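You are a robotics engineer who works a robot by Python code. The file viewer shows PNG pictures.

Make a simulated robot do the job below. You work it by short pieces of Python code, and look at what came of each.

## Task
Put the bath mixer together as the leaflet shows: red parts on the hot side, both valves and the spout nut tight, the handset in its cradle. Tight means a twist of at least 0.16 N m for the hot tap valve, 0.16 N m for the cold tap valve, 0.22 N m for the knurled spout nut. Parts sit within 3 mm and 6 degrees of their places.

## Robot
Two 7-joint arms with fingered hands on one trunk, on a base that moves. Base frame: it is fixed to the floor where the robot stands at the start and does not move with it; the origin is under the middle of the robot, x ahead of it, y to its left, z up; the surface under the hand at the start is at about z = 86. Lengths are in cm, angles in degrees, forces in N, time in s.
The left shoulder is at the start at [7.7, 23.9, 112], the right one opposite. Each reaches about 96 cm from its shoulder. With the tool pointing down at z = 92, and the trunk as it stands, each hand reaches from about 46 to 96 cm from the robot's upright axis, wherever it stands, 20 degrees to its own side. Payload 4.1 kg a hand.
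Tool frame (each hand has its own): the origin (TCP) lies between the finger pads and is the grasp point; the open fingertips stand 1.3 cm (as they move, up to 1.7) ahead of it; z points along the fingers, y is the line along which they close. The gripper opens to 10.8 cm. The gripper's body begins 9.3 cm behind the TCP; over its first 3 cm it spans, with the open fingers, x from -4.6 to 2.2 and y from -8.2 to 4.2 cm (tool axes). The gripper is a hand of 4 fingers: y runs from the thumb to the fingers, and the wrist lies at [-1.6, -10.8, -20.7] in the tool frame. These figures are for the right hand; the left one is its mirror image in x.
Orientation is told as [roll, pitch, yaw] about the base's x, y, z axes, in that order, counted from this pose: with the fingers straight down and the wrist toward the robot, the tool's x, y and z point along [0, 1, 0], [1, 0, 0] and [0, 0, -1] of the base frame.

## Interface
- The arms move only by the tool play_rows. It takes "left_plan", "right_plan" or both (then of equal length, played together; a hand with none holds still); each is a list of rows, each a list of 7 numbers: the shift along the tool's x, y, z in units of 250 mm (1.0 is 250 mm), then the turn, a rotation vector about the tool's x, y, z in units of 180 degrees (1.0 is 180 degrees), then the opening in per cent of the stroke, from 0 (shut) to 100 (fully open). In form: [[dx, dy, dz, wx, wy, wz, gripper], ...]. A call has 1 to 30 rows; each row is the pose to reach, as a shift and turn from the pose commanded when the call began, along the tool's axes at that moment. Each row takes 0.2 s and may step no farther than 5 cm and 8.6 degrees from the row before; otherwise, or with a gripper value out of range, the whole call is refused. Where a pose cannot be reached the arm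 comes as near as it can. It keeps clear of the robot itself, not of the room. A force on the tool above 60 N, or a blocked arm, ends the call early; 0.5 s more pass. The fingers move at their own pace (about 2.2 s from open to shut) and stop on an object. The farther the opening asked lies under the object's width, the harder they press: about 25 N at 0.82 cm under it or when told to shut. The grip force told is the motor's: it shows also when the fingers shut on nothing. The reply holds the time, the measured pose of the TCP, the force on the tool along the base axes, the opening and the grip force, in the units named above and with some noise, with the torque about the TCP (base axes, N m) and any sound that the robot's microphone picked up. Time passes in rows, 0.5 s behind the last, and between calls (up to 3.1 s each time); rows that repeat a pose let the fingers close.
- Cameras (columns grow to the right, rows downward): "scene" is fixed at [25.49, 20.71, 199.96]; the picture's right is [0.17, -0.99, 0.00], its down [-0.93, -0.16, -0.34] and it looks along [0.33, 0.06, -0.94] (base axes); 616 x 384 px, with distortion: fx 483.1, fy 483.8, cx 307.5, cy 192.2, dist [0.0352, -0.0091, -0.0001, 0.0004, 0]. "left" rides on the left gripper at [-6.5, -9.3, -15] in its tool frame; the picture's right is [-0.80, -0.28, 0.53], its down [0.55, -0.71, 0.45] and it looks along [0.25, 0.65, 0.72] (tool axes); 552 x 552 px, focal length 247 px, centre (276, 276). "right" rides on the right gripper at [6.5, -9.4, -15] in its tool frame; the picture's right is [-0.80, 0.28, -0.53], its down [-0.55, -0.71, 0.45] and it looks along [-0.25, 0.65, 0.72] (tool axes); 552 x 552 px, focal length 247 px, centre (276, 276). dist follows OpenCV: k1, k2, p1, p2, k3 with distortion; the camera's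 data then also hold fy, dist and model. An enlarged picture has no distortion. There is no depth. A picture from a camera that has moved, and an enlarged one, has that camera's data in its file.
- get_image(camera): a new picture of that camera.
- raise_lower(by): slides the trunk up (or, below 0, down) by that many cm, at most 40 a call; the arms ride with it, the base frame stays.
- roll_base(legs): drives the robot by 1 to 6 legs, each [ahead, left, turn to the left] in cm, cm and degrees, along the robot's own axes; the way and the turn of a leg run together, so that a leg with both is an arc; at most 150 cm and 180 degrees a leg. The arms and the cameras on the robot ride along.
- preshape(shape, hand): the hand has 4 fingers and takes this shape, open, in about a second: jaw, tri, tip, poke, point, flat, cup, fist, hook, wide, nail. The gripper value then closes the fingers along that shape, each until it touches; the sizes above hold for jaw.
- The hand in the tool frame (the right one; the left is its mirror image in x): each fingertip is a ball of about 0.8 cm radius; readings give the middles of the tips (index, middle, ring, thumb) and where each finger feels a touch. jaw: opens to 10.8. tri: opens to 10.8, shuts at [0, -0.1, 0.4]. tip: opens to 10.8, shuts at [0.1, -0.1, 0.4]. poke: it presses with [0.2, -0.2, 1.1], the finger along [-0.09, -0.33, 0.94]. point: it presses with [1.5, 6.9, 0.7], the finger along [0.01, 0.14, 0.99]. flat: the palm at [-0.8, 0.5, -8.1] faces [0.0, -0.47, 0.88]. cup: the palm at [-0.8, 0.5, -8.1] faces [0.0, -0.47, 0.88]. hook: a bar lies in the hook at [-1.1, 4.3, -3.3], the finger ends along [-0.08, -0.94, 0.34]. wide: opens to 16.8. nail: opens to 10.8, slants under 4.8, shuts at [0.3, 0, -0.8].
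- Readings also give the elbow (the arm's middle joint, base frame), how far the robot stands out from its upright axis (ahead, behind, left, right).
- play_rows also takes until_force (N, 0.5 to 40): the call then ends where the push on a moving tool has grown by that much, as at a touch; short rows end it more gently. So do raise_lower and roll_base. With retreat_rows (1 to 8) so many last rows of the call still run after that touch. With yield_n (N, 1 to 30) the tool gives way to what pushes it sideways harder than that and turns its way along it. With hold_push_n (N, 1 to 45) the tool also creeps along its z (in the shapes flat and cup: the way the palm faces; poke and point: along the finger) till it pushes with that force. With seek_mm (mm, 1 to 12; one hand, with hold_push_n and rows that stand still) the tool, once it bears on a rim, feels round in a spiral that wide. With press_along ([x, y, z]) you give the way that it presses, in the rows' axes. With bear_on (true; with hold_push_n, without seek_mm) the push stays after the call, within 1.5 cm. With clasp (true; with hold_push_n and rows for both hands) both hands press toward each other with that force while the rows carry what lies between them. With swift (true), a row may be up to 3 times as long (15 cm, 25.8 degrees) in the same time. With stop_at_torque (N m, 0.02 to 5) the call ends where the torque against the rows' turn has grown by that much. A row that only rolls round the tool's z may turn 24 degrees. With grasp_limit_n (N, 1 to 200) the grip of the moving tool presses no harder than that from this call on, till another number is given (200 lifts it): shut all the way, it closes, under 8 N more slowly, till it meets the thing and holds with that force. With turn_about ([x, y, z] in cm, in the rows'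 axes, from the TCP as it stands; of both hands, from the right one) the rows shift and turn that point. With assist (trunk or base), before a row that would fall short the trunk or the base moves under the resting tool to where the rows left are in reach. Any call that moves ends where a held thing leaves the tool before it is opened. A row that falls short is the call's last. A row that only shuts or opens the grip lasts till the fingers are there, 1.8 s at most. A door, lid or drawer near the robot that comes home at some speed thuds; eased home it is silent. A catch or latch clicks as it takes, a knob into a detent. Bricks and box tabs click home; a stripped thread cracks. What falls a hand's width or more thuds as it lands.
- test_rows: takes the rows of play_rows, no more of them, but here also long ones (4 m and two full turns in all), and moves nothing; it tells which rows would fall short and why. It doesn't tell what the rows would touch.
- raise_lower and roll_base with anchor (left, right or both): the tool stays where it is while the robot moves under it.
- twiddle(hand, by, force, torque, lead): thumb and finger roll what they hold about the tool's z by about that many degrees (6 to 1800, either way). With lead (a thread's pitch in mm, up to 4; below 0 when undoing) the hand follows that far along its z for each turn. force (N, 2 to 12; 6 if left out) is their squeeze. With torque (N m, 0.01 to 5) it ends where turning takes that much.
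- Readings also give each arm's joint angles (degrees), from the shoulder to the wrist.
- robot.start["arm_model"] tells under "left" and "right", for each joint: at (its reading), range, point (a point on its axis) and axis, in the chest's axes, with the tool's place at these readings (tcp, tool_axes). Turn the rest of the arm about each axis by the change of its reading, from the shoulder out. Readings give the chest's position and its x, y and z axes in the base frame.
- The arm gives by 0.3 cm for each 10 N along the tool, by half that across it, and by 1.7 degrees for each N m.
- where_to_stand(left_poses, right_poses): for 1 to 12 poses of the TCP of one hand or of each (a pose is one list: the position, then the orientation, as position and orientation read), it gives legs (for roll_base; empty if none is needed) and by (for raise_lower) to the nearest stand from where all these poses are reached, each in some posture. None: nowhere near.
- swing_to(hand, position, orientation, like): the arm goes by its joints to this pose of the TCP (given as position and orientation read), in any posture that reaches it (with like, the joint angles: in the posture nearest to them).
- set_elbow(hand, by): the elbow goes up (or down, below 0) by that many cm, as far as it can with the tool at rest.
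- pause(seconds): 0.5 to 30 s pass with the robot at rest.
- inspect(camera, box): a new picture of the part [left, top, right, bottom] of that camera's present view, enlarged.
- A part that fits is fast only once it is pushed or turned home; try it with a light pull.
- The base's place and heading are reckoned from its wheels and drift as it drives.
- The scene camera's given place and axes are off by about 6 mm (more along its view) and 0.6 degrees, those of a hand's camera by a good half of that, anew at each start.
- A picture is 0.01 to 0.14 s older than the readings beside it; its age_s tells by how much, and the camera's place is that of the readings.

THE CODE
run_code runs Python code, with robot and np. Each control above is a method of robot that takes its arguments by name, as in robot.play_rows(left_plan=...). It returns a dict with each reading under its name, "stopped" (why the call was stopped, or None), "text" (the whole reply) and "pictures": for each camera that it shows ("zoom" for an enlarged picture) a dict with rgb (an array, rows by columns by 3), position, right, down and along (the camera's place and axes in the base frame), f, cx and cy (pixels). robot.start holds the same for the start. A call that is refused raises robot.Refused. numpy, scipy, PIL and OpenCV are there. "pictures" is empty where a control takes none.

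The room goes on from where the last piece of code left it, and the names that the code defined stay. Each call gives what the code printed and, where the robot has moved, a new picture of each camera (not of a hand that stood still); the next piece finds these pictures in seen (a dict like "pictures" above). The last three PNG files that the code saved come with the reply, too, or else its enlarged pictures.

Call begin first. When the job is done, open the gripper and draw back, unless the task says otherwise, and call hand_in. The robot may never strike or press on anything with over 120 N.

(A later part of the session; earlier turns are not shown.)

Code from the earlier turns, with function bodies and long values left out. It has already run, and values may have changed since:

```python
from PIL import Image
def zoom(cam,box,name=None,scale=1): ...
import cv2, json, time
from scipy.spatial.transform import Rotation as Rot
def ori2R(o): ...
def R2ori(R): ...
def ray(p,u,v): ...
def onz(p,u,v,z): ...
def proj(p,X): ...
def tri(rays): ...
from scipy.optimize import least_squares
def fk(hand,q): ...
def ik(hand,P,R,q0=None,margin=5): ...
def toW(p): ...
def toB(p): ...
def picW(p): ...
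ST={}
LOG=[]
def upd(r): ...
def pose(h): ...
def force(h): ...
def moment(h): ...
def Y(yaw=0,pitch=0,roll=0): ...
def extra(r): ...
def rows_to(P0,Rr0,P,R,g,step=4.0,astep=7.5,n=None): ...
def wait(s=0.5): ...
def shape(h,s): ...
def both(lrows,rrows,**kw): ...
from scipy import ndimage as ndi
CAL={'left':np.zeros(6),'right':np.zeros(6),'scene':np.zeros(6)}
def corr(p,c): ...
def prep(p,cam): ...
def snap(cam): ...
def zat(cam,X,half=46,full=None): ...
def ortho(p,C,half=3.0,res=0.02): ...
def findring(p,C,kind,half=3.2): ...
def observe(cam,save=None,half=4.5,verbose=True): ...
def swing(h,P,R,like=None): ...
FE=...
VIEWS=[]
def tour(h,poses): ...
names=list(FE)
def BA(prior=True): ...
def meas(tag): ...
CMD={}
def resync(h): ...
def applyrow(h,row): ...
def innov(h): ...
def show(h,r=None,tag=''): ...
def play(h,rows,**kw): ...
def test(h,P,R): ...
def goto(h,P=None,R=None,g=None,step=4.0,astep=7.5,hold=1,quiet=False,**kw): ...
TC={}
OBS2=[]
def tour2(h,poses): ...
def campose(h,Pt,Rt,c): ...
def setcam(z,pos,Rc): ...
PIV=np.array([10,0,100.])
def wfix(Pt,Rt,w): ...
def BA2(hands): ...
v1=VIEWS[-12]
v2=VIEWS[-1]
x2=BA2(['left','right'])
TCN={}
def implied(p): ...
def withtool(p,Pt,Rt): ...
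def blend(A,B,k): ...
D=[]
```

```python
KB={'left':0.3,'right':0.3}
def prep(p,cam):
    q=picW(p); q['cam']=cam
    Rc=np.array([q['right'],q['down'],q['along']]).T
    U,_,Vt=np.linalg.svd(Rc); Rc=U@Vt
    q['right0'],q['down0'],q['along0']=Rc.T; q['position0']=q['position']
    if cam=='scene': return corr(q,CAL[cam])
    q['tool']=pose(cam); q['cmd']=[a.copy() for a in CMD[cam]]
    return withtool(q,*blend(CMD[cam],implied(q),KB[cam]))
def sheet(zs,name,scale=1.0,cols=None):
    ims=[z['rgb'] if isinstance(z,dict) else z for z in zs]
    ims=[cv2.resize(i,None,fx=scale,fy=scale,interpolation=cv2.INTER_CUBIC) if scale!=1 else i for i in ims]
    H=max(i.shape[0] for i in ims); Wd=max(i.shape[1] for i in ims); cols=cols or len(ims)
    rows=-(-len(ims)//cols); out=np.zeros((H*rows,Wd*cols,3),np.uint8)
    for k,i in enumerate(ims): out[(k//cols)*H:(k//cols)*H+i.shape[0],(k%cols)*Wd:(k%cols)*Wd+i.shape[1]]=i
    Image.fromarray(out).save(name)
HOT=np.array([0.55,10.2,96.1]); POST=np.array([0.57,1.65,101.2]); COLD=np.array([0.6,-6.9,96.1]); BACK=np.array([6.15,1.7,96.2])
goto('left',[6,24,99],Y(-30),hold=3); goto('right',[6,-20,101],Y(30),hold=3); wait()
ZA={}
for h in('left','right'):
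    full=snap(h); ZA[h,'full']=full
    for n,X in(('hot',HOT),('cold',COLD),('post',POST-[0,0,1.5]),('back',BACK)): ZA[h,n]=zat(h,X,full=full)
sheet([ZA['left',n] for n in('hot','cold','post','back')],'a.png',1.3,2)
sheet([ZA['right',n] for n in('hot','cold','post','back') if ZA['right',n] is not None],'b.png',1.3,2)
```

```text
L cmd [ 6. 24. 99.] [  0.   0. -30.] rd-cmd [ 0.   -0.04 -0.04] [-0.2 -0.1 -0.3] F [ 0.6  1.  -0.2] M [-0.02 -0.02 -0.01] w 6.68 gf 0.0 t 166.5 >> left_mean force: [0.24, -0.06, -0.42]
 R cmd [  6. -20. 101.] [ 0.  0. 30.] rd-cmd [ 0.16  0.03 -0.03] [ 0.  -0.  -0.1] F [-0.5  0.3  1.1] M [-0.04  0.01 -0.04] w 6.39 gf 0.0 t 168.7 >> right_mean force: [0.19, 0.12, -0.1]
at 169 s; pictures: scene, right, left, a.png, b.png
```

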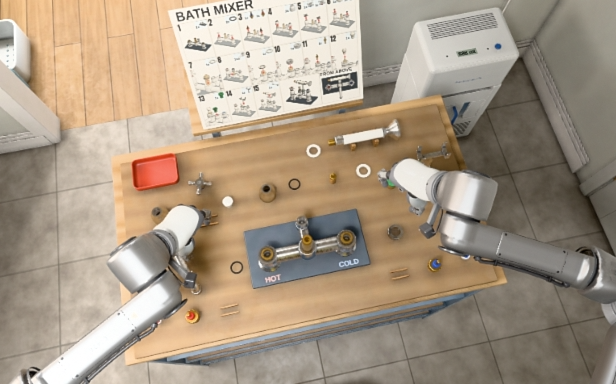

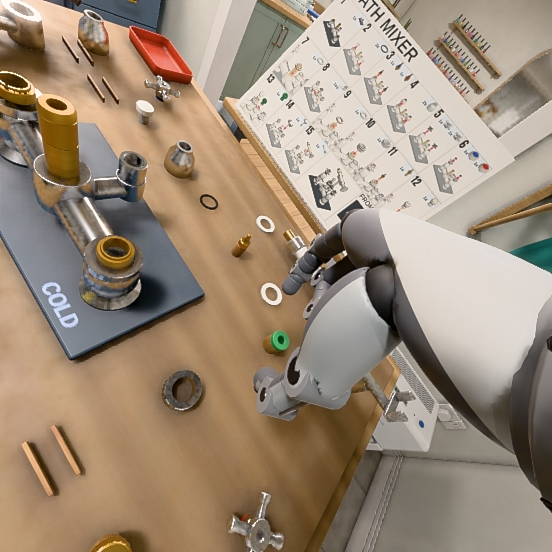

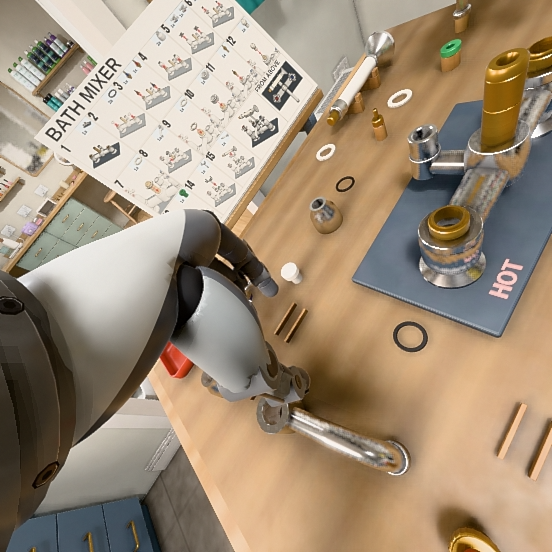

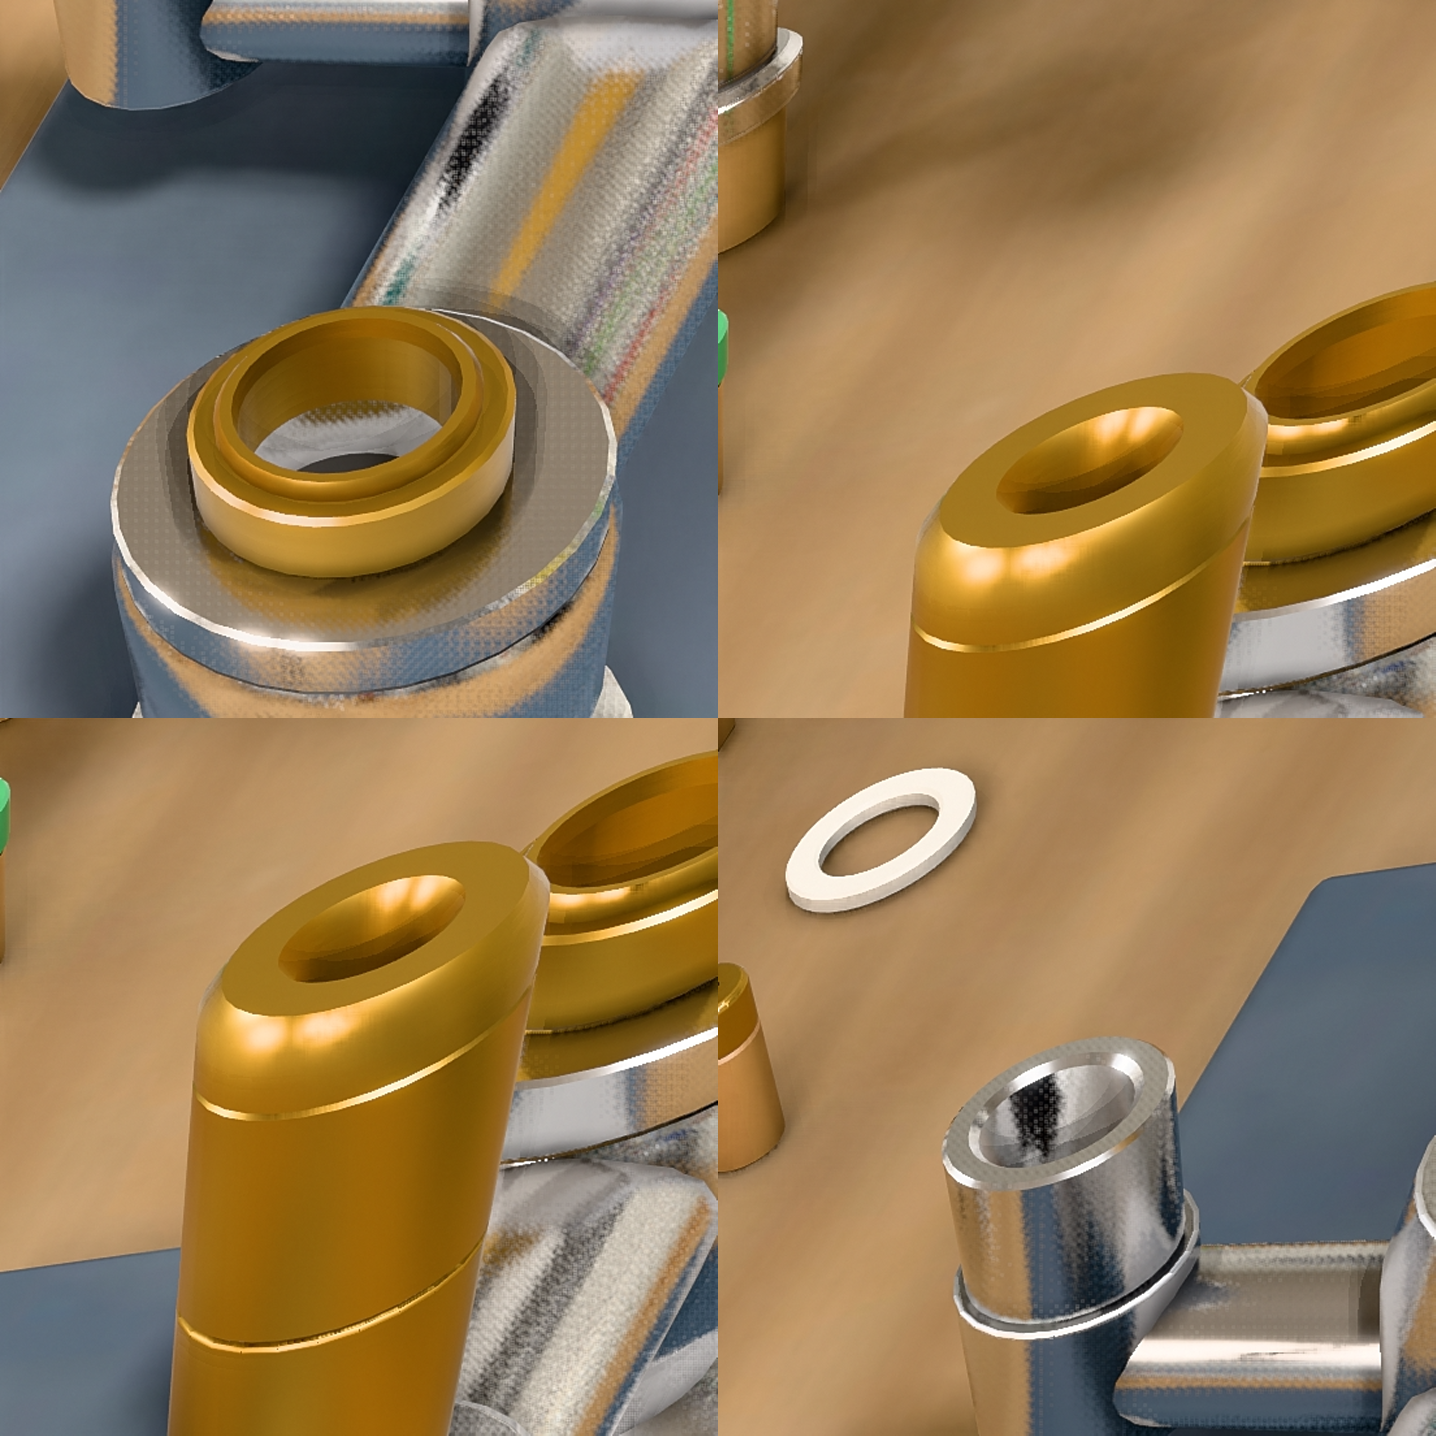

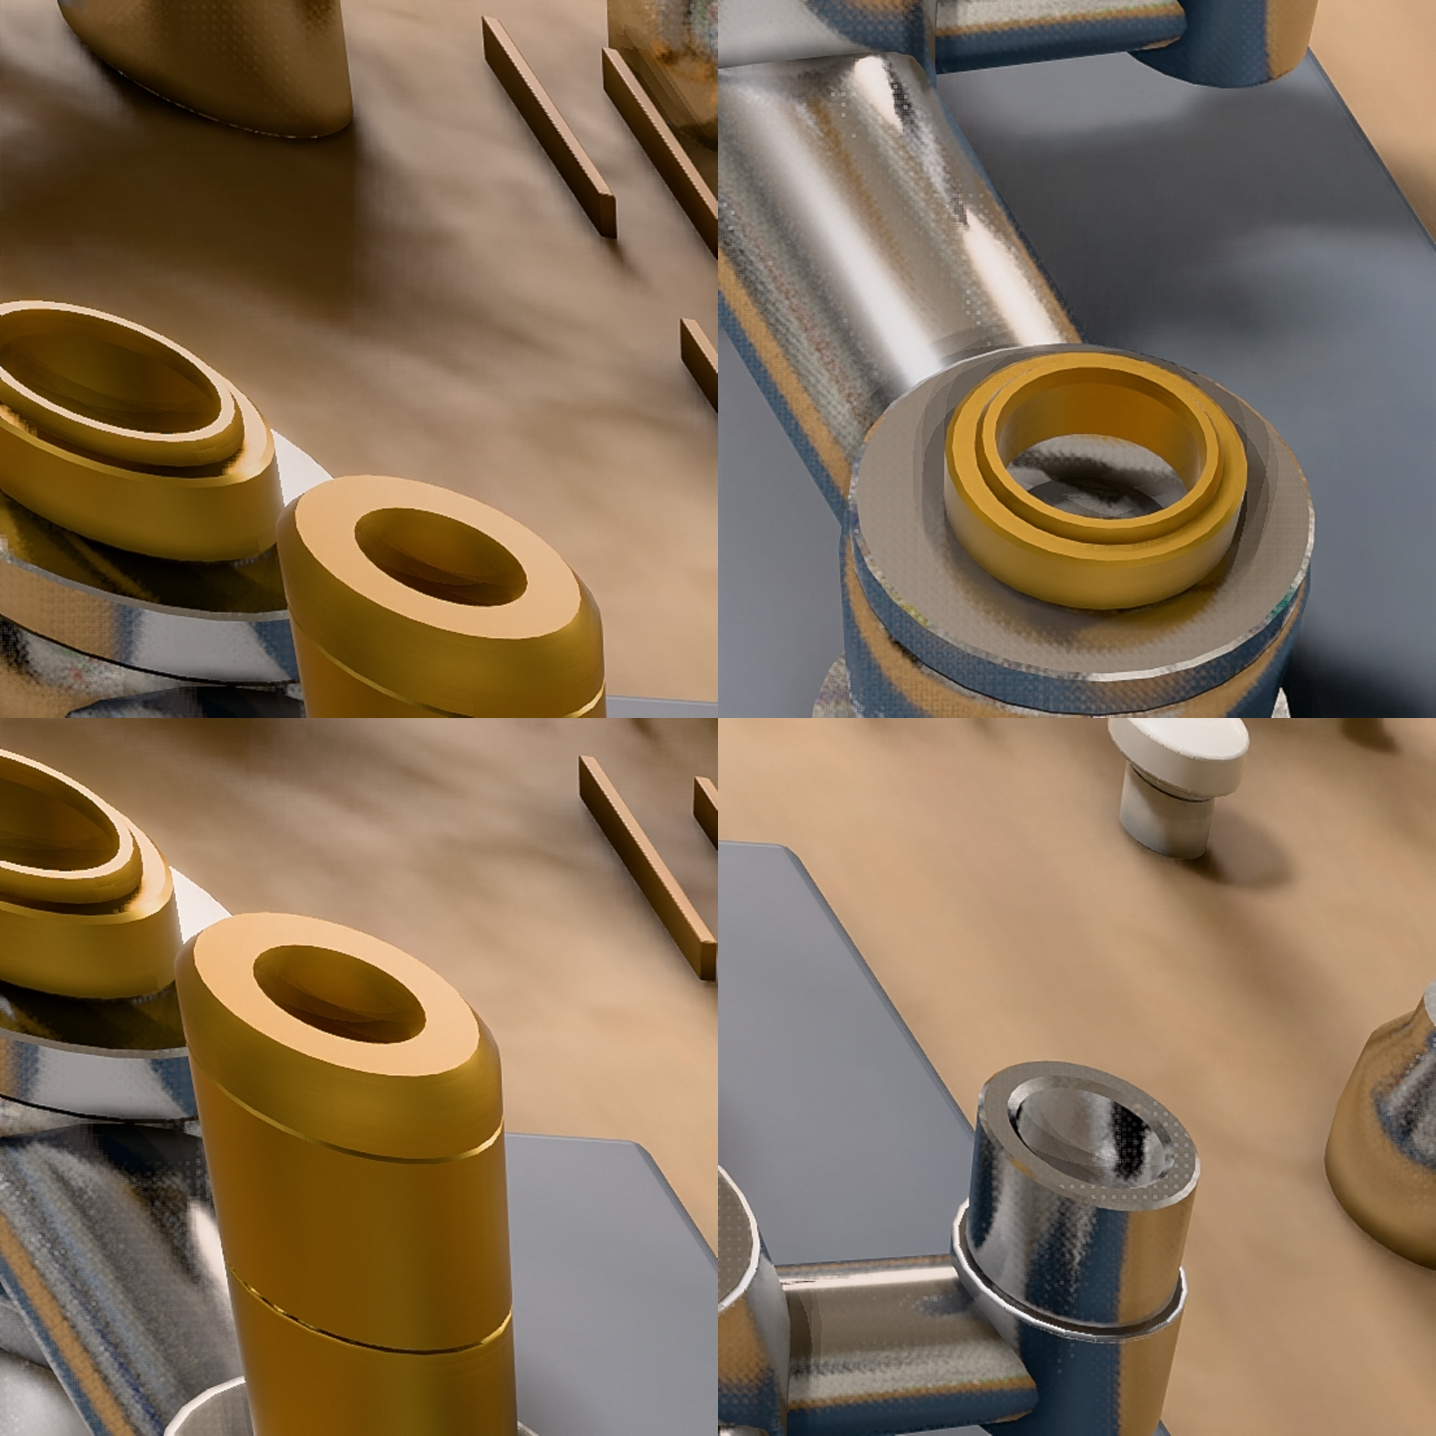

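```python
def upright(z,X,half=3.0,n=600,up=(0,0,1)):
    X=np.array(X,float); al=X-z['position']; d=np.linalg.norm(al); al/=d
    rt=np.cross(al,up); rt/=np.linalg.norm(rt); dn=np.cross(al,rt)
    f=n/2/half*d
    q={'position':z['position'],'right':rt,'down':dn,'along':al,'f':f,'cx':(n-1)/2,'cy':(n-1)/2,'cam':z['cam'],'X':X,'half':half}
    if 'T' in z: q['T']=z['T']
    Kq=np.array([[f,0,q['cx']],[0,f,q['cy']],[0,0,1]]); Kz=np.array([[z['f'],0,z['cx']],[0,z['f'],z['cy']],[0,0,1]])
    H=Kz@np.array([z['right'],z['down'],z['along']])@np.array([rt,dn,al]).T@np.linalg.inv(Kq)
    q['rgb']=cv2.warpPerspective(z['rgb'],H,(n,n),flags=cv2.INTER_CUBIC|cv2.WARP_INVERSE_MAP)
    return q
FULL={}
def getfull(cam):
    if cam not in FULL or FULL[cam][0]!=len(LOG): FULL[cam]=(len(LOG),snap(cam))
    return FULL[cam][1]
def look(cam,X,half=3.0,n=600):
    full=getfull(cam); X=np.array(X,float)
    al=X-full['position']; al/=np.linalg.norm(al); rt=np.cross(al,[0,0,1]); rt/=np.linalg.norm(rt); dn=np.cross(al,rt)
    c=np.array([proj(full,X+half*0.9*(i*rt+j*dn)) for i in(-1,1) for j in(-1,1)])
    H,Wd=full['rgb'].shape[:2]; m=(c.max(0)+c.min(0))/2; s=(c.max(0)-c.min(0)).max()/2
    hy=min(max(s,32 if cam=='scene' else 46),H/2); hx=hy*(1.6 if cam=='scene' else 1)
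    u=np.clip(m[0],hx,Wd-hx); v=np.clip(m[1],hy,H-hy)
    box=[int(u-hx),int(v-hy),int(u-hx)+int(2*hx),int(v-hy)+int(2*hy)]
    z=prep(robot.inspect(camera=cam,box=box)['pictures']['zoom'],cam)
    return upright(z,X,half,n)
def circ(C,r,N=72,nrm=None):
    t=np.linspace(0,2*np.pi,N,endpoint=False); P=np.stack([r*np.cos(t),r*np.sin(t),0*t],-1)
    if nrm is not None: P=Rot.align_vectors([nrm],[[0,0,1]])[0].apply(P)
    return np.array(C,float)+P
def draw(q,circs=(),pts=(),lines=(),grid=True):
    im=q['rgb'].copy(); n=im.shape[0]
    if grid:
        for i in range(0,im.shape[1],50):
            cv2.line(im,(i,0),(i,6),(255,255,0),1)
            if i%100==0: cv2.putText(im,str(i),(i+2,18),0,0.4,(255,255,0),1,cv2.LINE_AA)
        for i in range(0,n,50):
            cv2.line(im,(0,i),(6,i),(255,255,0),1)
            if i%100==0 and i: cv2.putText(im,str(i),(8,i+4),0,0.4,(255,255,0),1,cv2.LINE_AA)
    cols=[(0,255,0),(255,0,255),(0,255,255),(255,60,60),(60,60,255)]
    for k,c in enumerate(circs):
        for u,v in proj(q,circ(c[0],c[1],48,c[2] if len(c)>2 else None)): cv2.circle(im,(int(round(u*16)),int(round(v*16))),16,cols[k%5],-1,cv2.LINE_AA,4)
    for X in pts:
        u,v=proj(q,X); cv2.drawMarker(im,(int(round(u)),int(round(v))),(255,0,0),cv2.MARKER_CROSS,12,1)
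    for A,B in lines:
        a=proj(q,A); b=proj(q,B); cv2.line(im,(int(round(a[0])),int(round(a[1]))),(int(round(b[0])),int(round(b[1]))),(0,255,255),1,cv2.LINE_AA)
    return im
def cres(q,pts,C,r):
    # signed picture distance (cm at the circle) of pts from the projected circle
    E=proj(q,circ(C,r,180)); pts=np.atleast_2d(np.array(pts,float))
    T=np.roll(E,-1,0)-np.roll(E,1,0); Nn=np.stack([T[:,1],-T[:,0]],-1); Nn/=np.linalg.norm(Nn,axis=1)[:,None]
    i=np.argmin(((pts[:,None]-E[None])**2).sum(-1),1)
    return ((pts-E[i])*Nn[i]).sum(1)/q['f']*np.linalg.norm(np.array(C)-q['position'])
def fitc(obs,C,r,fix=''):
    x0=np.r_[C,r]; fr=[i for i,k in enumerate('xyzr') if k not in fix]
    def f(y):
        x=x0.copy(); x[fr]=y; return np.concatenate([cres(q,p,x[:3],x[3]) for q,p in obs])
    s=least_squares(f,x0[fr],loss='soft_l1',f_scale=0.01,diff_step=None); x=x0.copy(); x[fr]=s.x
    return x[:3],x[3],float(np.median(np.abs(s.fun)))
def edges(q,C,r,w=6,arc=(0,360),N=90):
    # arc: degrees, 0 = nearest to the camera, 180 = far side
    g=cv2.GaussianBlur(q['rgb'].astype(np.float32),(0,0),1.0)
    X=circ(C,r,N); E=proj(q,X); T=np.roll(E,-1,0)-np.roll(E,1,0); Nn=np.stack([T[:,1],-T[:,0]],-1); Nn/=np.linalg.norm(Nn,axis=1)[:,None]
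    dc=q['position']-C; a0=np.degrees(np.arctan2(dc[1],dc[0])); ang=(np.arange(N)*360/N-a0-arc[0])%360
    s=np.arange(-w-1,w+1.01,0.25); out=[]
    for e,nn,a in zip(E,Nn,ang):
        if a>arc[1]-arc[0]: continue
        P=e+s[:,None]*nn
        if P.min()<2 or P[:,0].max()>g.shape[1]-3 or P[:,1].max()>g.shape[0]-3: continue
        v=np.stack([ndi.map_coordinates(g[...,c],[P[:,1],P[:,0]],order=1) for c in range(3)],-1)
        d=np.linalg.norm(v[8:]-v[:-8],axis=1); k=np.argmax(d)
        if d[k]>8 and 0<k<len(d)-1: out.append(P[k+4])
    return np.array(out)
def refine(qs,C,r,fix='',ws=(6,3,2),arc=(0,360)):
    for w in ws:
        obs=[(q,edges(q,C,r,w,arc)) for q in qs]; obs=[o for o in obs if len(o[1])>5]
        C,r,e=fitc(obs,C,r,fix)
    return C,r,e
HOT=np.array([0.55,10.2,95.2]); COLD=np.array([0.6,-6.9,95.2])
U={}
for h in('left','right','scene'):
    for n,X in(('hot',HOT),('cold',COLD),('post',POST),('back',BACK)): U[h,n]=look(h,X,2.5,500)
sheet([draw(U[h,n]) for n in('hot','cold') for h in('left','right','scene')],'a.png',1,3)
sheet([draw(U[h,n]) for n in('post','back') for h in('left','right','scene')],'b.png',1,3)
```

```text
at 169 s; pictures: a.png, b.png
```

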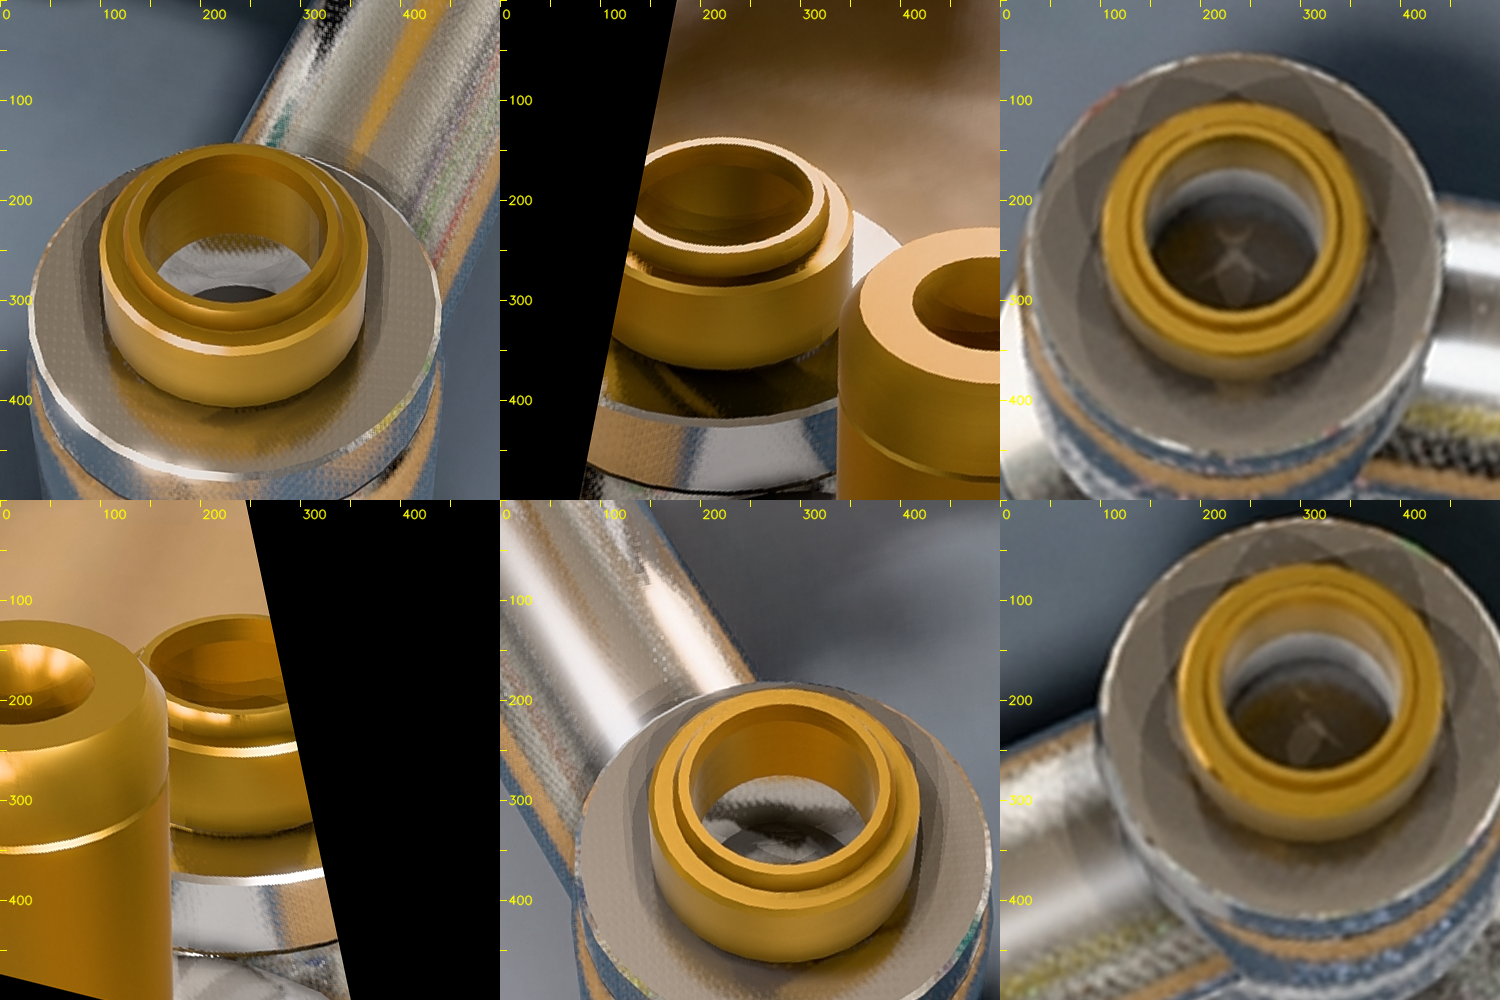

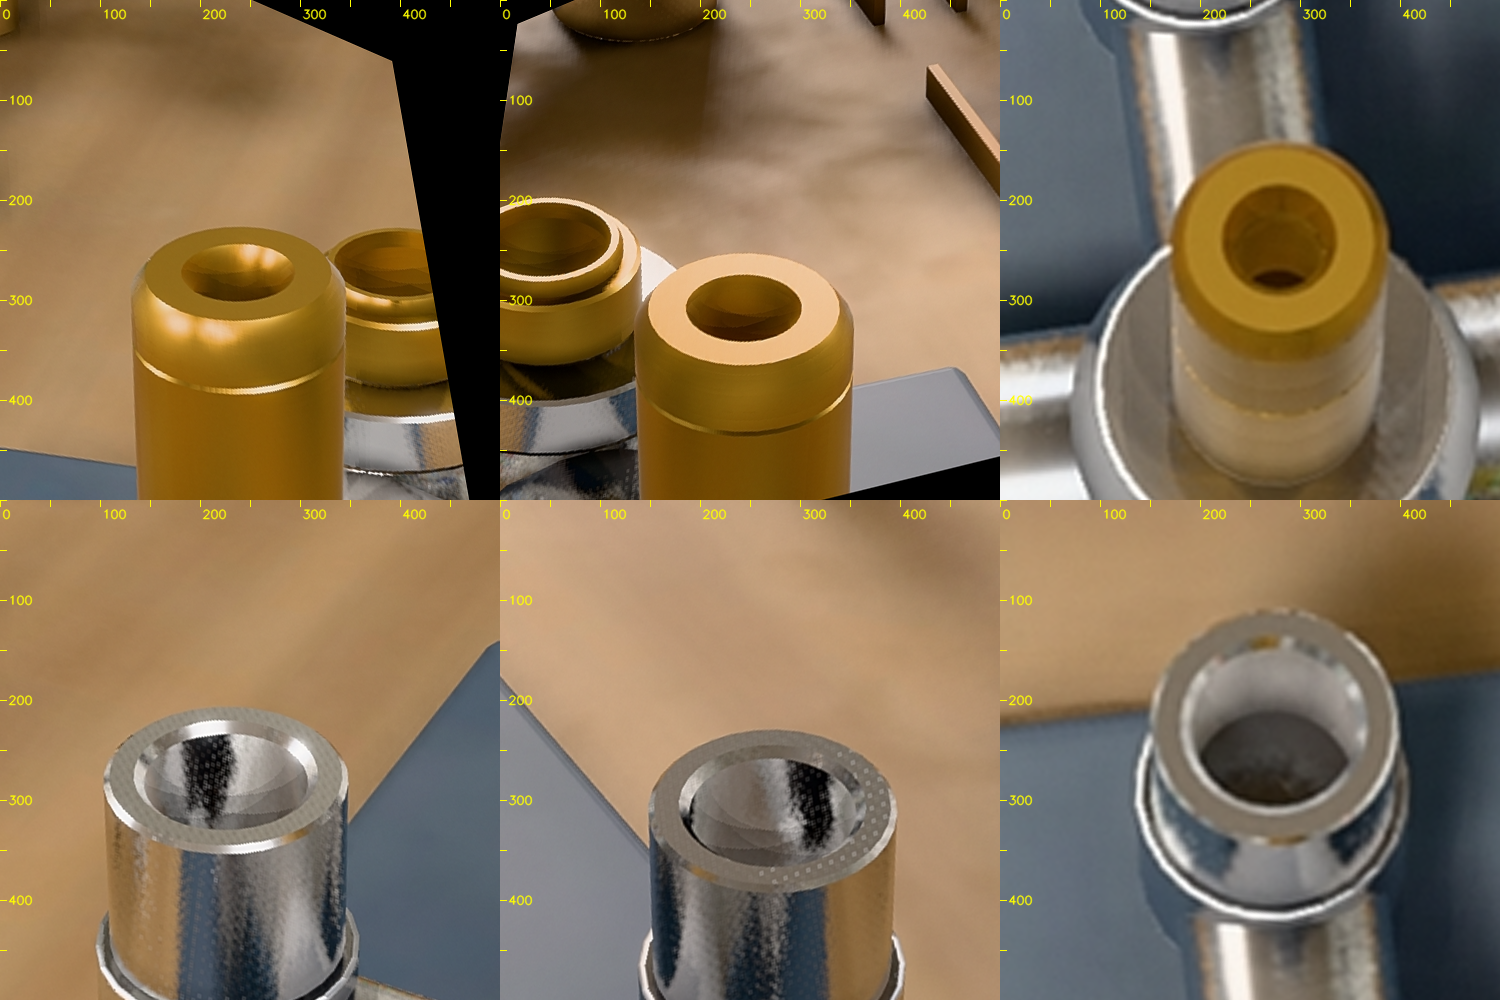

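```python
CL={'hot':{'left':[(140,225),(328,225),(234,154),(234,298)],'right':[(313,192),(222,144),(222,245),(135,192)],'scene':[(142,222),(328,222),(235,133),(235,311)]},
'cold':{'left':[(150,165),(240,119),(240,209)],'right':[(189,280),(379,280),(284,203),(284,360)],'scene':[(222,180),(405,180),(313,92),(313,269)]},
'post':{'left':[(182,272),(294,272),(238,244),(238,301)],'right':[(186,308),(301,308),(244,274),(244,342)],'scene':[(222,240),(336,240),(279,185),(279,296)]},
'back':{'left':[(134,275),(319,275),(226,220),(226,331)],'right':[(179,307),(364,307),(272,245),(272,372)],'scene':[(180,222),(368,222),(274,132),(274,314)]}}
M={}
for n,C,r in(('hot',HOT+[0,0,.3],.94),('cold',COLD,.94),('post',POST-[0,0,.5],.57),('back',BACK-[0,0,.5],.93)):
    C,r,e=fitc([(U[h,n],CL[n][h]) for h in('left','right')],C,r); print(n,C,round(r,3),round(e,3))
    C,r,e=refine([U[h,n] for h in('left','right')],C,r,ws=(3,2)); print('   ',C,round(r,3),round(e,3))
    M[n]=(C,r)
sheet([draw(U[h,n],[M[n]]) for n in('hot','cold','post','back') for h in('left','right','scene')],'a.png',0.8,3)
```

```text
hot [ 0.59 10.38 95.75] 0.933 0.038
    [ 0.65 10.38 95.75] 0.92 0.002
cold [ 0.58 -7.67 95.75] 0.923 0.014
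    [ 0.55 -7.7  95.73] 0.921 0.002
post [  0.43   1.35 100.73] 0.588 0.02
    [  0.41   1.35 100.73] 0.578 0.002
back [ 6.31  1.42 95.61] 0.972 0.03
    [ 6.29  1.43 95.62] 0.971 0.008
at 169 s; pictures: a.png
```

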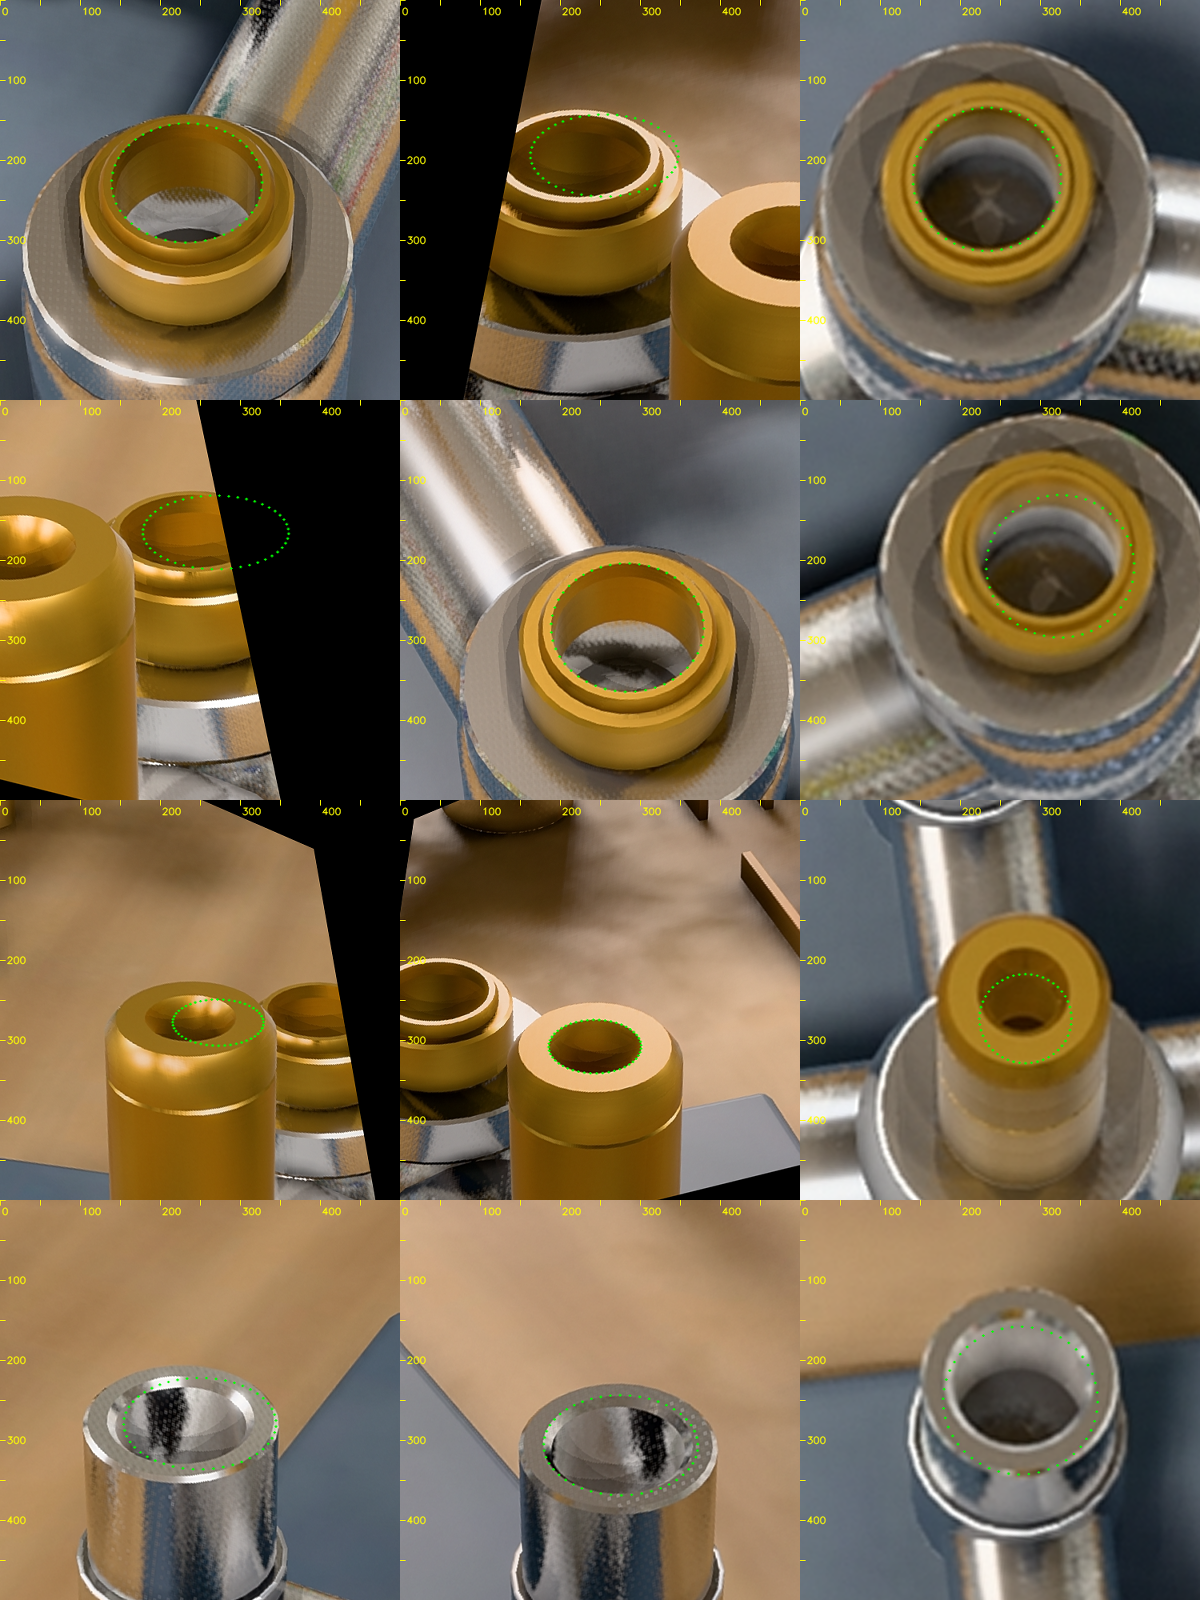

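```python
for h in('left','right'):
    full=getfull(h); Pi,Ri=implied(full)
    print(h,'implied-cmd',Pi-CMD[h][0],np.degrees(Rot.from_matrix(Ri@CMD[h][1].T).as_rotvec()),'cam',full['position'])
    for n,(C,kind) in FE.items():
        z=zat(h,C,full=full)
        if z is None: continue
        b,im=findring(z,C,kind,3.0)
        if b is not None: print('  ',n,b[0]-C,'px',proj(full,C), 'zoom f,cx,cy',z['f'],z['cx'],z['cy'], np.abs(z['position']-full['position']).max(),np.abs(z['along']-full['along']).max())
    for n in M: print('  ',n,proj(full,M[n][0]))
sheet([draw(getfull(h),[M[n] for n in M]+[(FE[n][0],1.5) for n in FE],grid=False) for h in('left','right')],'a.png',1.5)
```

```text
left implied-cmd [-0.09  0.06 -0.15] [-0.18 -0.12 -0.18] cam [ -5.15  23.38 114.17]
   ring1 [-0.   0.1 -0. ] px [410.25 335.4 ] zoom f,cx,cy 1481.9 -528.0 -78.0 0.0 0.0
   ring2 [-0.09  0.24 -0.  ] px [345.31 182.86] zoom f,cx,cy 1481.9 -138.0 834.0 0.0 0.0
   w1 [-0.21  0.33  0.  ] px [325.85 150.83] zoom f,cx,cy 1481.9 -24.0 1026.0 0.0 0.0
   w2 [-0.1   0.37 -0.  ] px [400.05  96.93] zoom f,cx,cy 1481.9 -468.0 1350.0 0.0 0.0
   hot [448.   216.55]
   cold [549.11  43.84]
   post [514.57  57.6 ]
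   back [425.04 132.58]
right implied-cmd [0.04 0.   0.02] [ 0.06 -0.05 -0.03] cam [ -5.76 -18.9  115.76]
   ring2 [-0.14 -0.01 -0.  ] px [209.9  201.87] zoom f,cx,cy 1481.9 672.0 720.0 0.0 0.0
   w1 [-0.1   0.03  0.  ] px [265.94 224.14] zoom f,cx,cy 1481.9 336.0 588.0 0.0 0.0
   w2 [-0.12 -0.03 -0.  ] px [271.83 293.59] zoom f,cx,cy 1481.9 300.0 168.0 0.0 0.0
   hot [19.11 81.83]
   cold [116.4  247.61]
   post [ 56.61 104.31]
   back [134.35 160.15]
at 169 s; pictures: a.png
```

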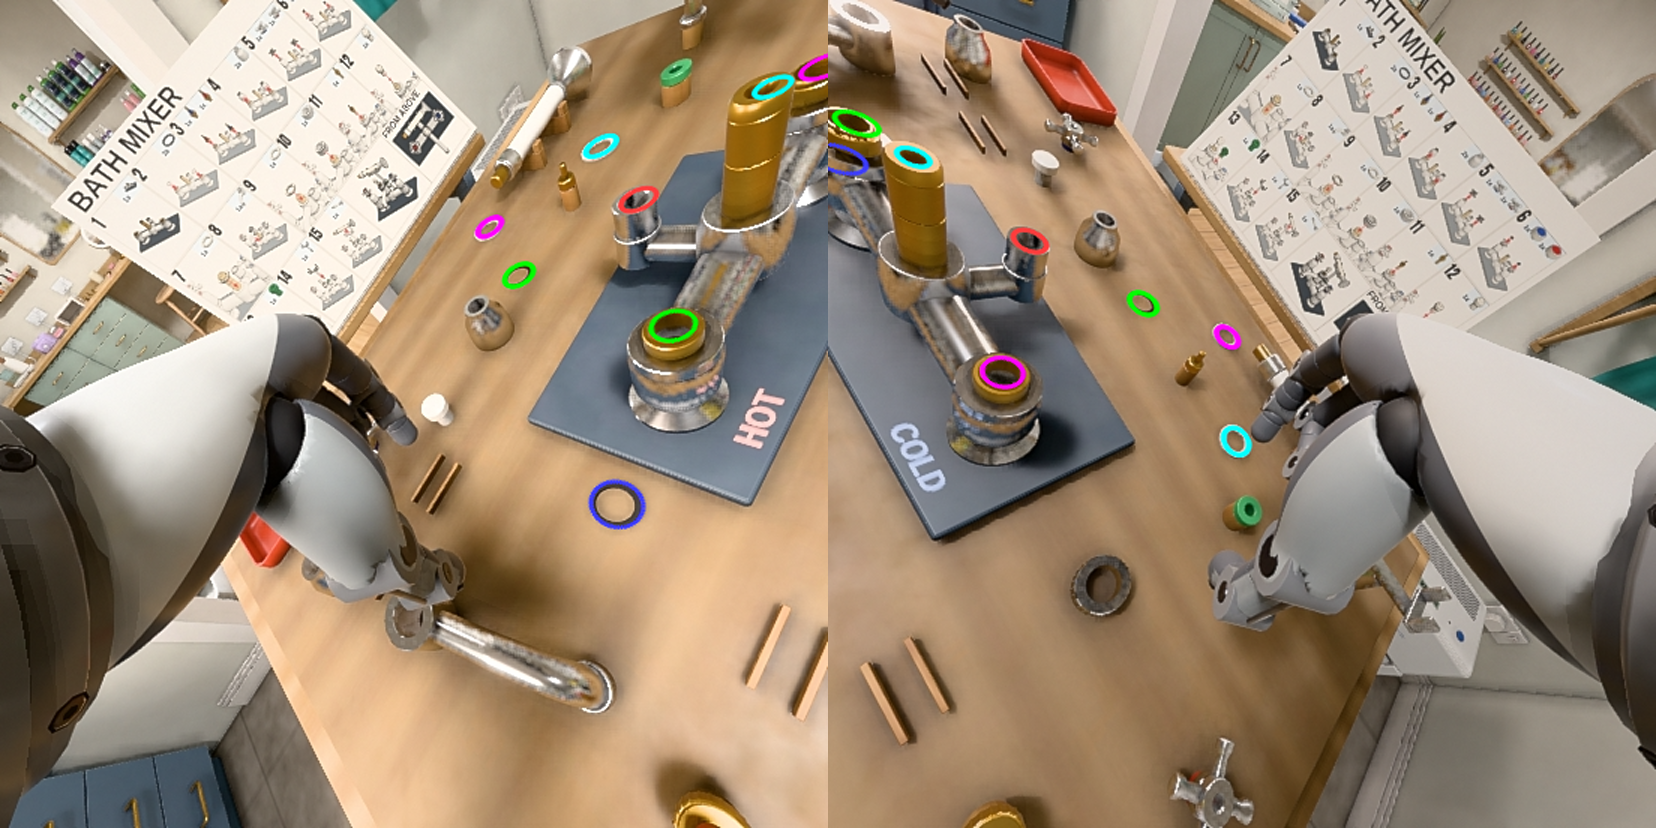

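```python
MV=[]  # views: (cam, T or None, [(name, pic, uv)])
for h,cm,rd,obs,full in OBS2:
    i=0 if h=='left' else 12
    T=blend(wfix(*cm,x2[i+6:i+12]),implied(full),0.3)
    MV.append((h,[(n,withtool(z,*T),uv) for _,n,z,uv in obs]))
for h in('left','right','scene'):
    full=getfull(h); ob=[]
    for n,(C,kind) in FE.items():
        z=zat(h,C,half=32 if h=='scene' else 46,full=full)
        if z is None: continue
        b,im=findring(z,C,kind,3.0)
        if b is not None: ob.append((n,z,proj(z,b[0])))
    for n in M:
        C,r,e=fitc([(U[h,n],CL[n][h])],*M[n],fix='z')
        if n!='back': C,r,e=refine([U[h,n]],C,r,fix='z',ws=(2,2))
        print(h,n,C,round(r,3),round(e,4))
        ob.append((n,U[h,n],proj(U[h,n],C)))
    MV.append((h,ob))
mn=names+list(M)
def pert(p,c):
    Rc=np.array([p['right'],p['down'],p['along']]).T
    return setcam(p,p['position']+c[3:],Rot.from_rotvec(c[:3]).as_matrix()@Rc)
def f(x):
    pts=x[:3*len(mn)].reshape(-1,3); cs=x[3*len(mn):].reshape(-1,6); res=[]
    for (h,ob),c in zip(MV,cs):
        for n,z,uv in ob:
            p=pert(z,c); X=pts[mn.index(n)]
            res+=list((proj(p,X)-uv)/p['f']*np.linalg.norm(X-p['position'])/0.012)
        res+=list(c[:3]/(0.003 if h!='scene' else 0.02))+list(c[3:]/(0.08 if h!='scene' else 1.0))
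    return np.array(res)
x0=np.r_[np.concatenate([FE[n][0] for n in names]+[M[n][0] for n in M]),np.zeros(6*len(MV))]
s=least_squares(f,x0,loss='soft_l1',max_nfev=25)
MAP=dict(zip(mn,s.x[:3*len(mn)].reshape(-1,3)))
for n in mn: print(n,MAP[n].round(3).tolist())
cs=s.x[3*len(mn):].reshape(-1,6)
for (h,ob),c in list(zip(MV,cs))[-3:]:
    print(h,np.degrees(c[:3]),c[3:],[ (n,((proj(pert(z,c),MAP[n])-uv)/z['f']*np.linalg.norm(MAP[n]-z['position'])).round(3).tolist()) for n,z,uv in ob])
```

```text
left hot [ 0.65 10.38 95.75] 0.92 0.0025
left cold [ 0.85 -7.67 95.73] 0.911 0.0022
left post [  0.78   1.33 100.73] 0.577 0.0025
left back [ 6.53  1.48 95.62] 0.945 0.0005
right hot [ 0.31 10.44 95.75] 0.915 0.0023
right cold [ 0.55 -7.7  95.73] 0.921 0.0016
right post [  0.41   1.35 100.73] 0.577 0.0012
right back [ 6.23  1.39 95.62] 0.939 0.0109
scene hot [ 0.66 10.37 95.75] 0.916 0.0028
scene cold [ 0.84 -7.68 95.73] 0.916 0.002
scene post [  0.76   1.33 100.73] 0.576 0.0023
scene back [ 6.58  1.41 95.62] 0.952 0.006
ring1 [0.853, 18.317, 87.279]
ring2 [18.83, 1.108, 87.242]
w1 [26.861, -5.357, 87.362]
w2 [18.931, -16.63, 87.337]
hot [0.643, 10.382, 95.749]
cold [0.555, -7.702, 95.737]
post [0.416, 1.349, 100.733]
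back [6.297, 1.425, 95.618]
left [-0.02 -0.25 -0.32] [-0.  0. -0.] [('ring1', [0.135, -0.007]), ('ring2', [0.0, -0.007]), ('w1', [-0.074, 0.004]), ('w2', [-0.099, -0.035]), ('hot', [-0.007, 0.044]), ('cold', [0.196, 0.047]), ('post', [0.272, 0.086]), ('back', [0.16, 0.1])]
right [-0.   -0.1  -0.05] [-0.  0. -0.] [('ring2', [0.029, -0.008]), ('w1', [-0.001, 0.03]), ('w2', [-0.005, -0.05]), ('hot', [0.277, 0.006]), ('cold', [-0.037, 0.015]), ('post', [-0.04, 0.01]), ('back', [-0.006, -0.014])]
scene [-0.01  0.04  0.01] [-0. -0. -0.] [('ring1', [0.009, -0.043]), ('ring2', [0.012, -0.002]), ('w1', [-0.016, -0.005]), ('w2', [-0.013, -0.009]), ('hot', [-0.005, -0.063]), ('cold', [0.101, 0.178]), ('post', [0.006, 0.255]), ('back', [-0.005, 0.193])]
at 169 s; pictures: 479_zoom.png, 480_zoom.png, 481_zoom.png
```

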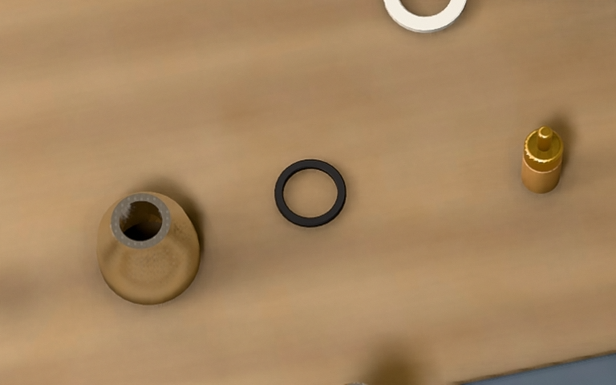

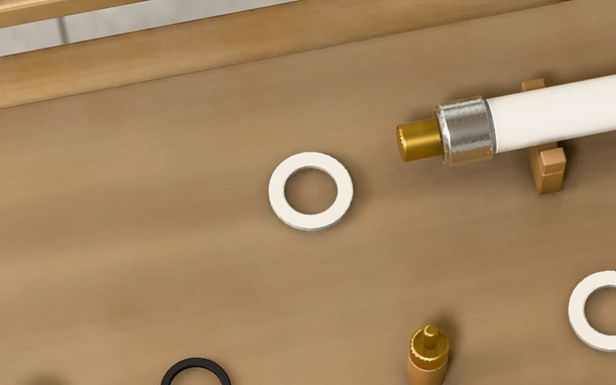

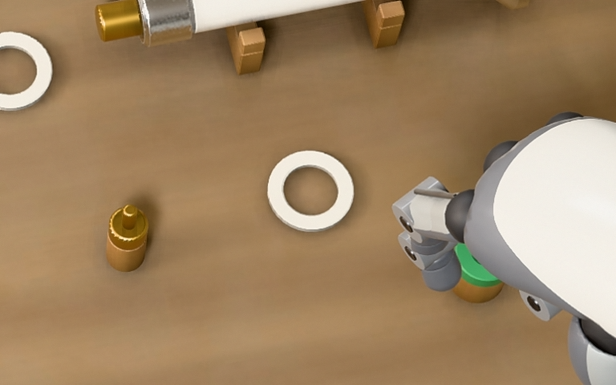

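```python
sc_=np.r_[np.full(3*len(mn),0.1),np.tile([0.003]*3+[0.1]*3,len(MV))]
s=least_squares(lambda y:f(x0+y*sc_),np.zeros_like(x0),method='lm',max_nfev=4000)
xs=x0+s.x*sc_
MAP=dict(zip(mn,xs[:3*len(mn)].reshape(-1,3)))
for n in mn: print(n,MAP[n].round(3).tolist())
cs=xs[3*len(mn):].reshape(-1,6)
for (h,ob),c in list(zip(MV,cs))[-3:]:
    print(h,np.degrees(c[:3]),c[3:],[ (n,((proj(pert(z,c),MAP[n])-uv)/z['f']*np.linalg.norm(MAP[n]-z['position'])).round(3).tolist()) for n,z,uv in ob])
print(np.degrees(cs[:-3,:3]).std(0),cs[:-3,3:].std(0))
print(np.linalg.norm(MAP['hot']-MAP['cold']),MAP['post']-(MAP['hot']+MAP['cold'])/2,MAP['back']-MAP['post'])
```

```text
ring1 [0.839, 18.314, 87.183]
ring2 [18.836, 1.096, 87.188]
w1 [26.853, -5.372, 87.339]
w2 [18.923, -16.647, 87.303]
hot [0.523, 10.362, 95.836]
cold [0.714, -7.664, 95.805]
post [0.616, 1.338, 100.789]
back [6.427, 1.398, 95.654]
left [-0.07 -0.35 -0.08] [-0.19 -0.04 -0.05] [('ring1', [-0.0, -0.003]), ('ring2', [0.004, 0.009]), ('w1', [-0.007, -0.007]), ('w2', [-0.002, -0.002]), ('hot', [0.004, -0.006]), ('cold', [0.003, 0.004]), ('post', [0.005, 0.0]), ('back', [-0.003, 0.007])]
right [-0.04  0.2  -0.17] [0.22 0.11 0.03] [('ring2', [-0.021, 0.006]), ('w1', [0.006, 0.001]), ('w2', [0.002, -0.0]), ('hot', [0.002, 0.005]), ('cold', [-0.002, -0.004]), ('post', [-0.0, 0.001]), ('back', [0.014, -0.015])]
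scene [-0.07 -0.13 -0.02] [-0.31  0.13 -0.26] [('ring1', [-0.002, -0.008]), ('ring2', [0.01, -0.0]), ('w1', [-0.012, 0.003]), ('w2', [0.002, -0.004]), ('hot', [-0.009, -0.002]), ('cold', [0.003, -0.005]), ('post', [-0.002, -0.005]), ('back', [0.008, 0.018])]
[0.07 0.1  0.13] [0.05 0.05 0.05]
18.026635152206673 [-0.   -0.01  4.97] [ 5.81  0.06 -5.13]
at 169 s; pictures: none, as the robot has not moved
```

```python
# fold the scene correction into CAL
ps=MV[-1][1][0][1]; pn=pert(ps,cs[-1]); Rc0=np.array([ps['right0'],ps['down0'],ps['along0']]).T; Rc1=np.array([pn['right'],pn['down'],pn['along']]).T
CAL['scene']=np.r_[Rot.from_matrix(Rc0.T@Rc1).as_rotvec(),Rc0.T@(pn['position']-ps['position0'])]
HOT,COLD,POST,BACK=[MAP[n].copy() for n in('hot','cold','post','back')]
for n in names: FE[n]=(MAP[n].copy(),FE[n][1])
MYAW=np.degrees(np.arctan2(-(HOT-COLD)[0],(HOT-COLD)[1])); print('mixer yaw',MYAW)
def tipsW(h,T=None,ft=None):
    P,R=T or CMD[h]; ft=np.array(ST[h+'_fingertips']) if ft is None else ft
    return P+ft@R.T
shape('left','nail')
ims=[]
for g in (40,15):
    A={'left':[],'right':[]}
    for k in range(4):
        r=both([[0,0,0,0,0,0,g+4]],[[0,0,0,0,0,0,g+4]]); r=both([[0,0,0,0,0,0,g]]*2,[[0,0,0,0,0,0,g]]*2)
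        for h in A: A[h].append(r[h+'_fingertips'])
    for h in A:
        ft=np.mean(A[h],0); print(g,h,ft[0],ft[3],np.std(A[h],0)[[0,3]].mean().round(3),ST[h+'_grip_width'])
        q=look(h,CMD[h][0]+[0,0,0.8],4.0,700); tp=tipsW(h,q['T'],ft)
        ims.append(draw(q,[(t,0.8,(t-q['position'])/np.linalg.norm(t-q['position'])) for t in tp[[0,3]]],pts=[q['T'][0]]))
sheet(ims,'a.png',1,2)
```

```text
mixer yaw 0.6066307337484689
40 left [ 0.03  2.93 -0.79] [ 0.1  -2.97 -0.9 ] 0.046 4.48
40 right [ 0.07  2.9  -0.79] [-0.1  -2.94 -0.93] 0.051 4.46
15 left [-0.18  1.57 -0.72] [-0.06 -1.69 -0.85] 0.049 1.74
15 right [ 0.18  1.59 -0.73] [ 0.09 -1.65 -0.83] 0.041 1.47
at 185 s; pictures: scene, right, left, a.png
```

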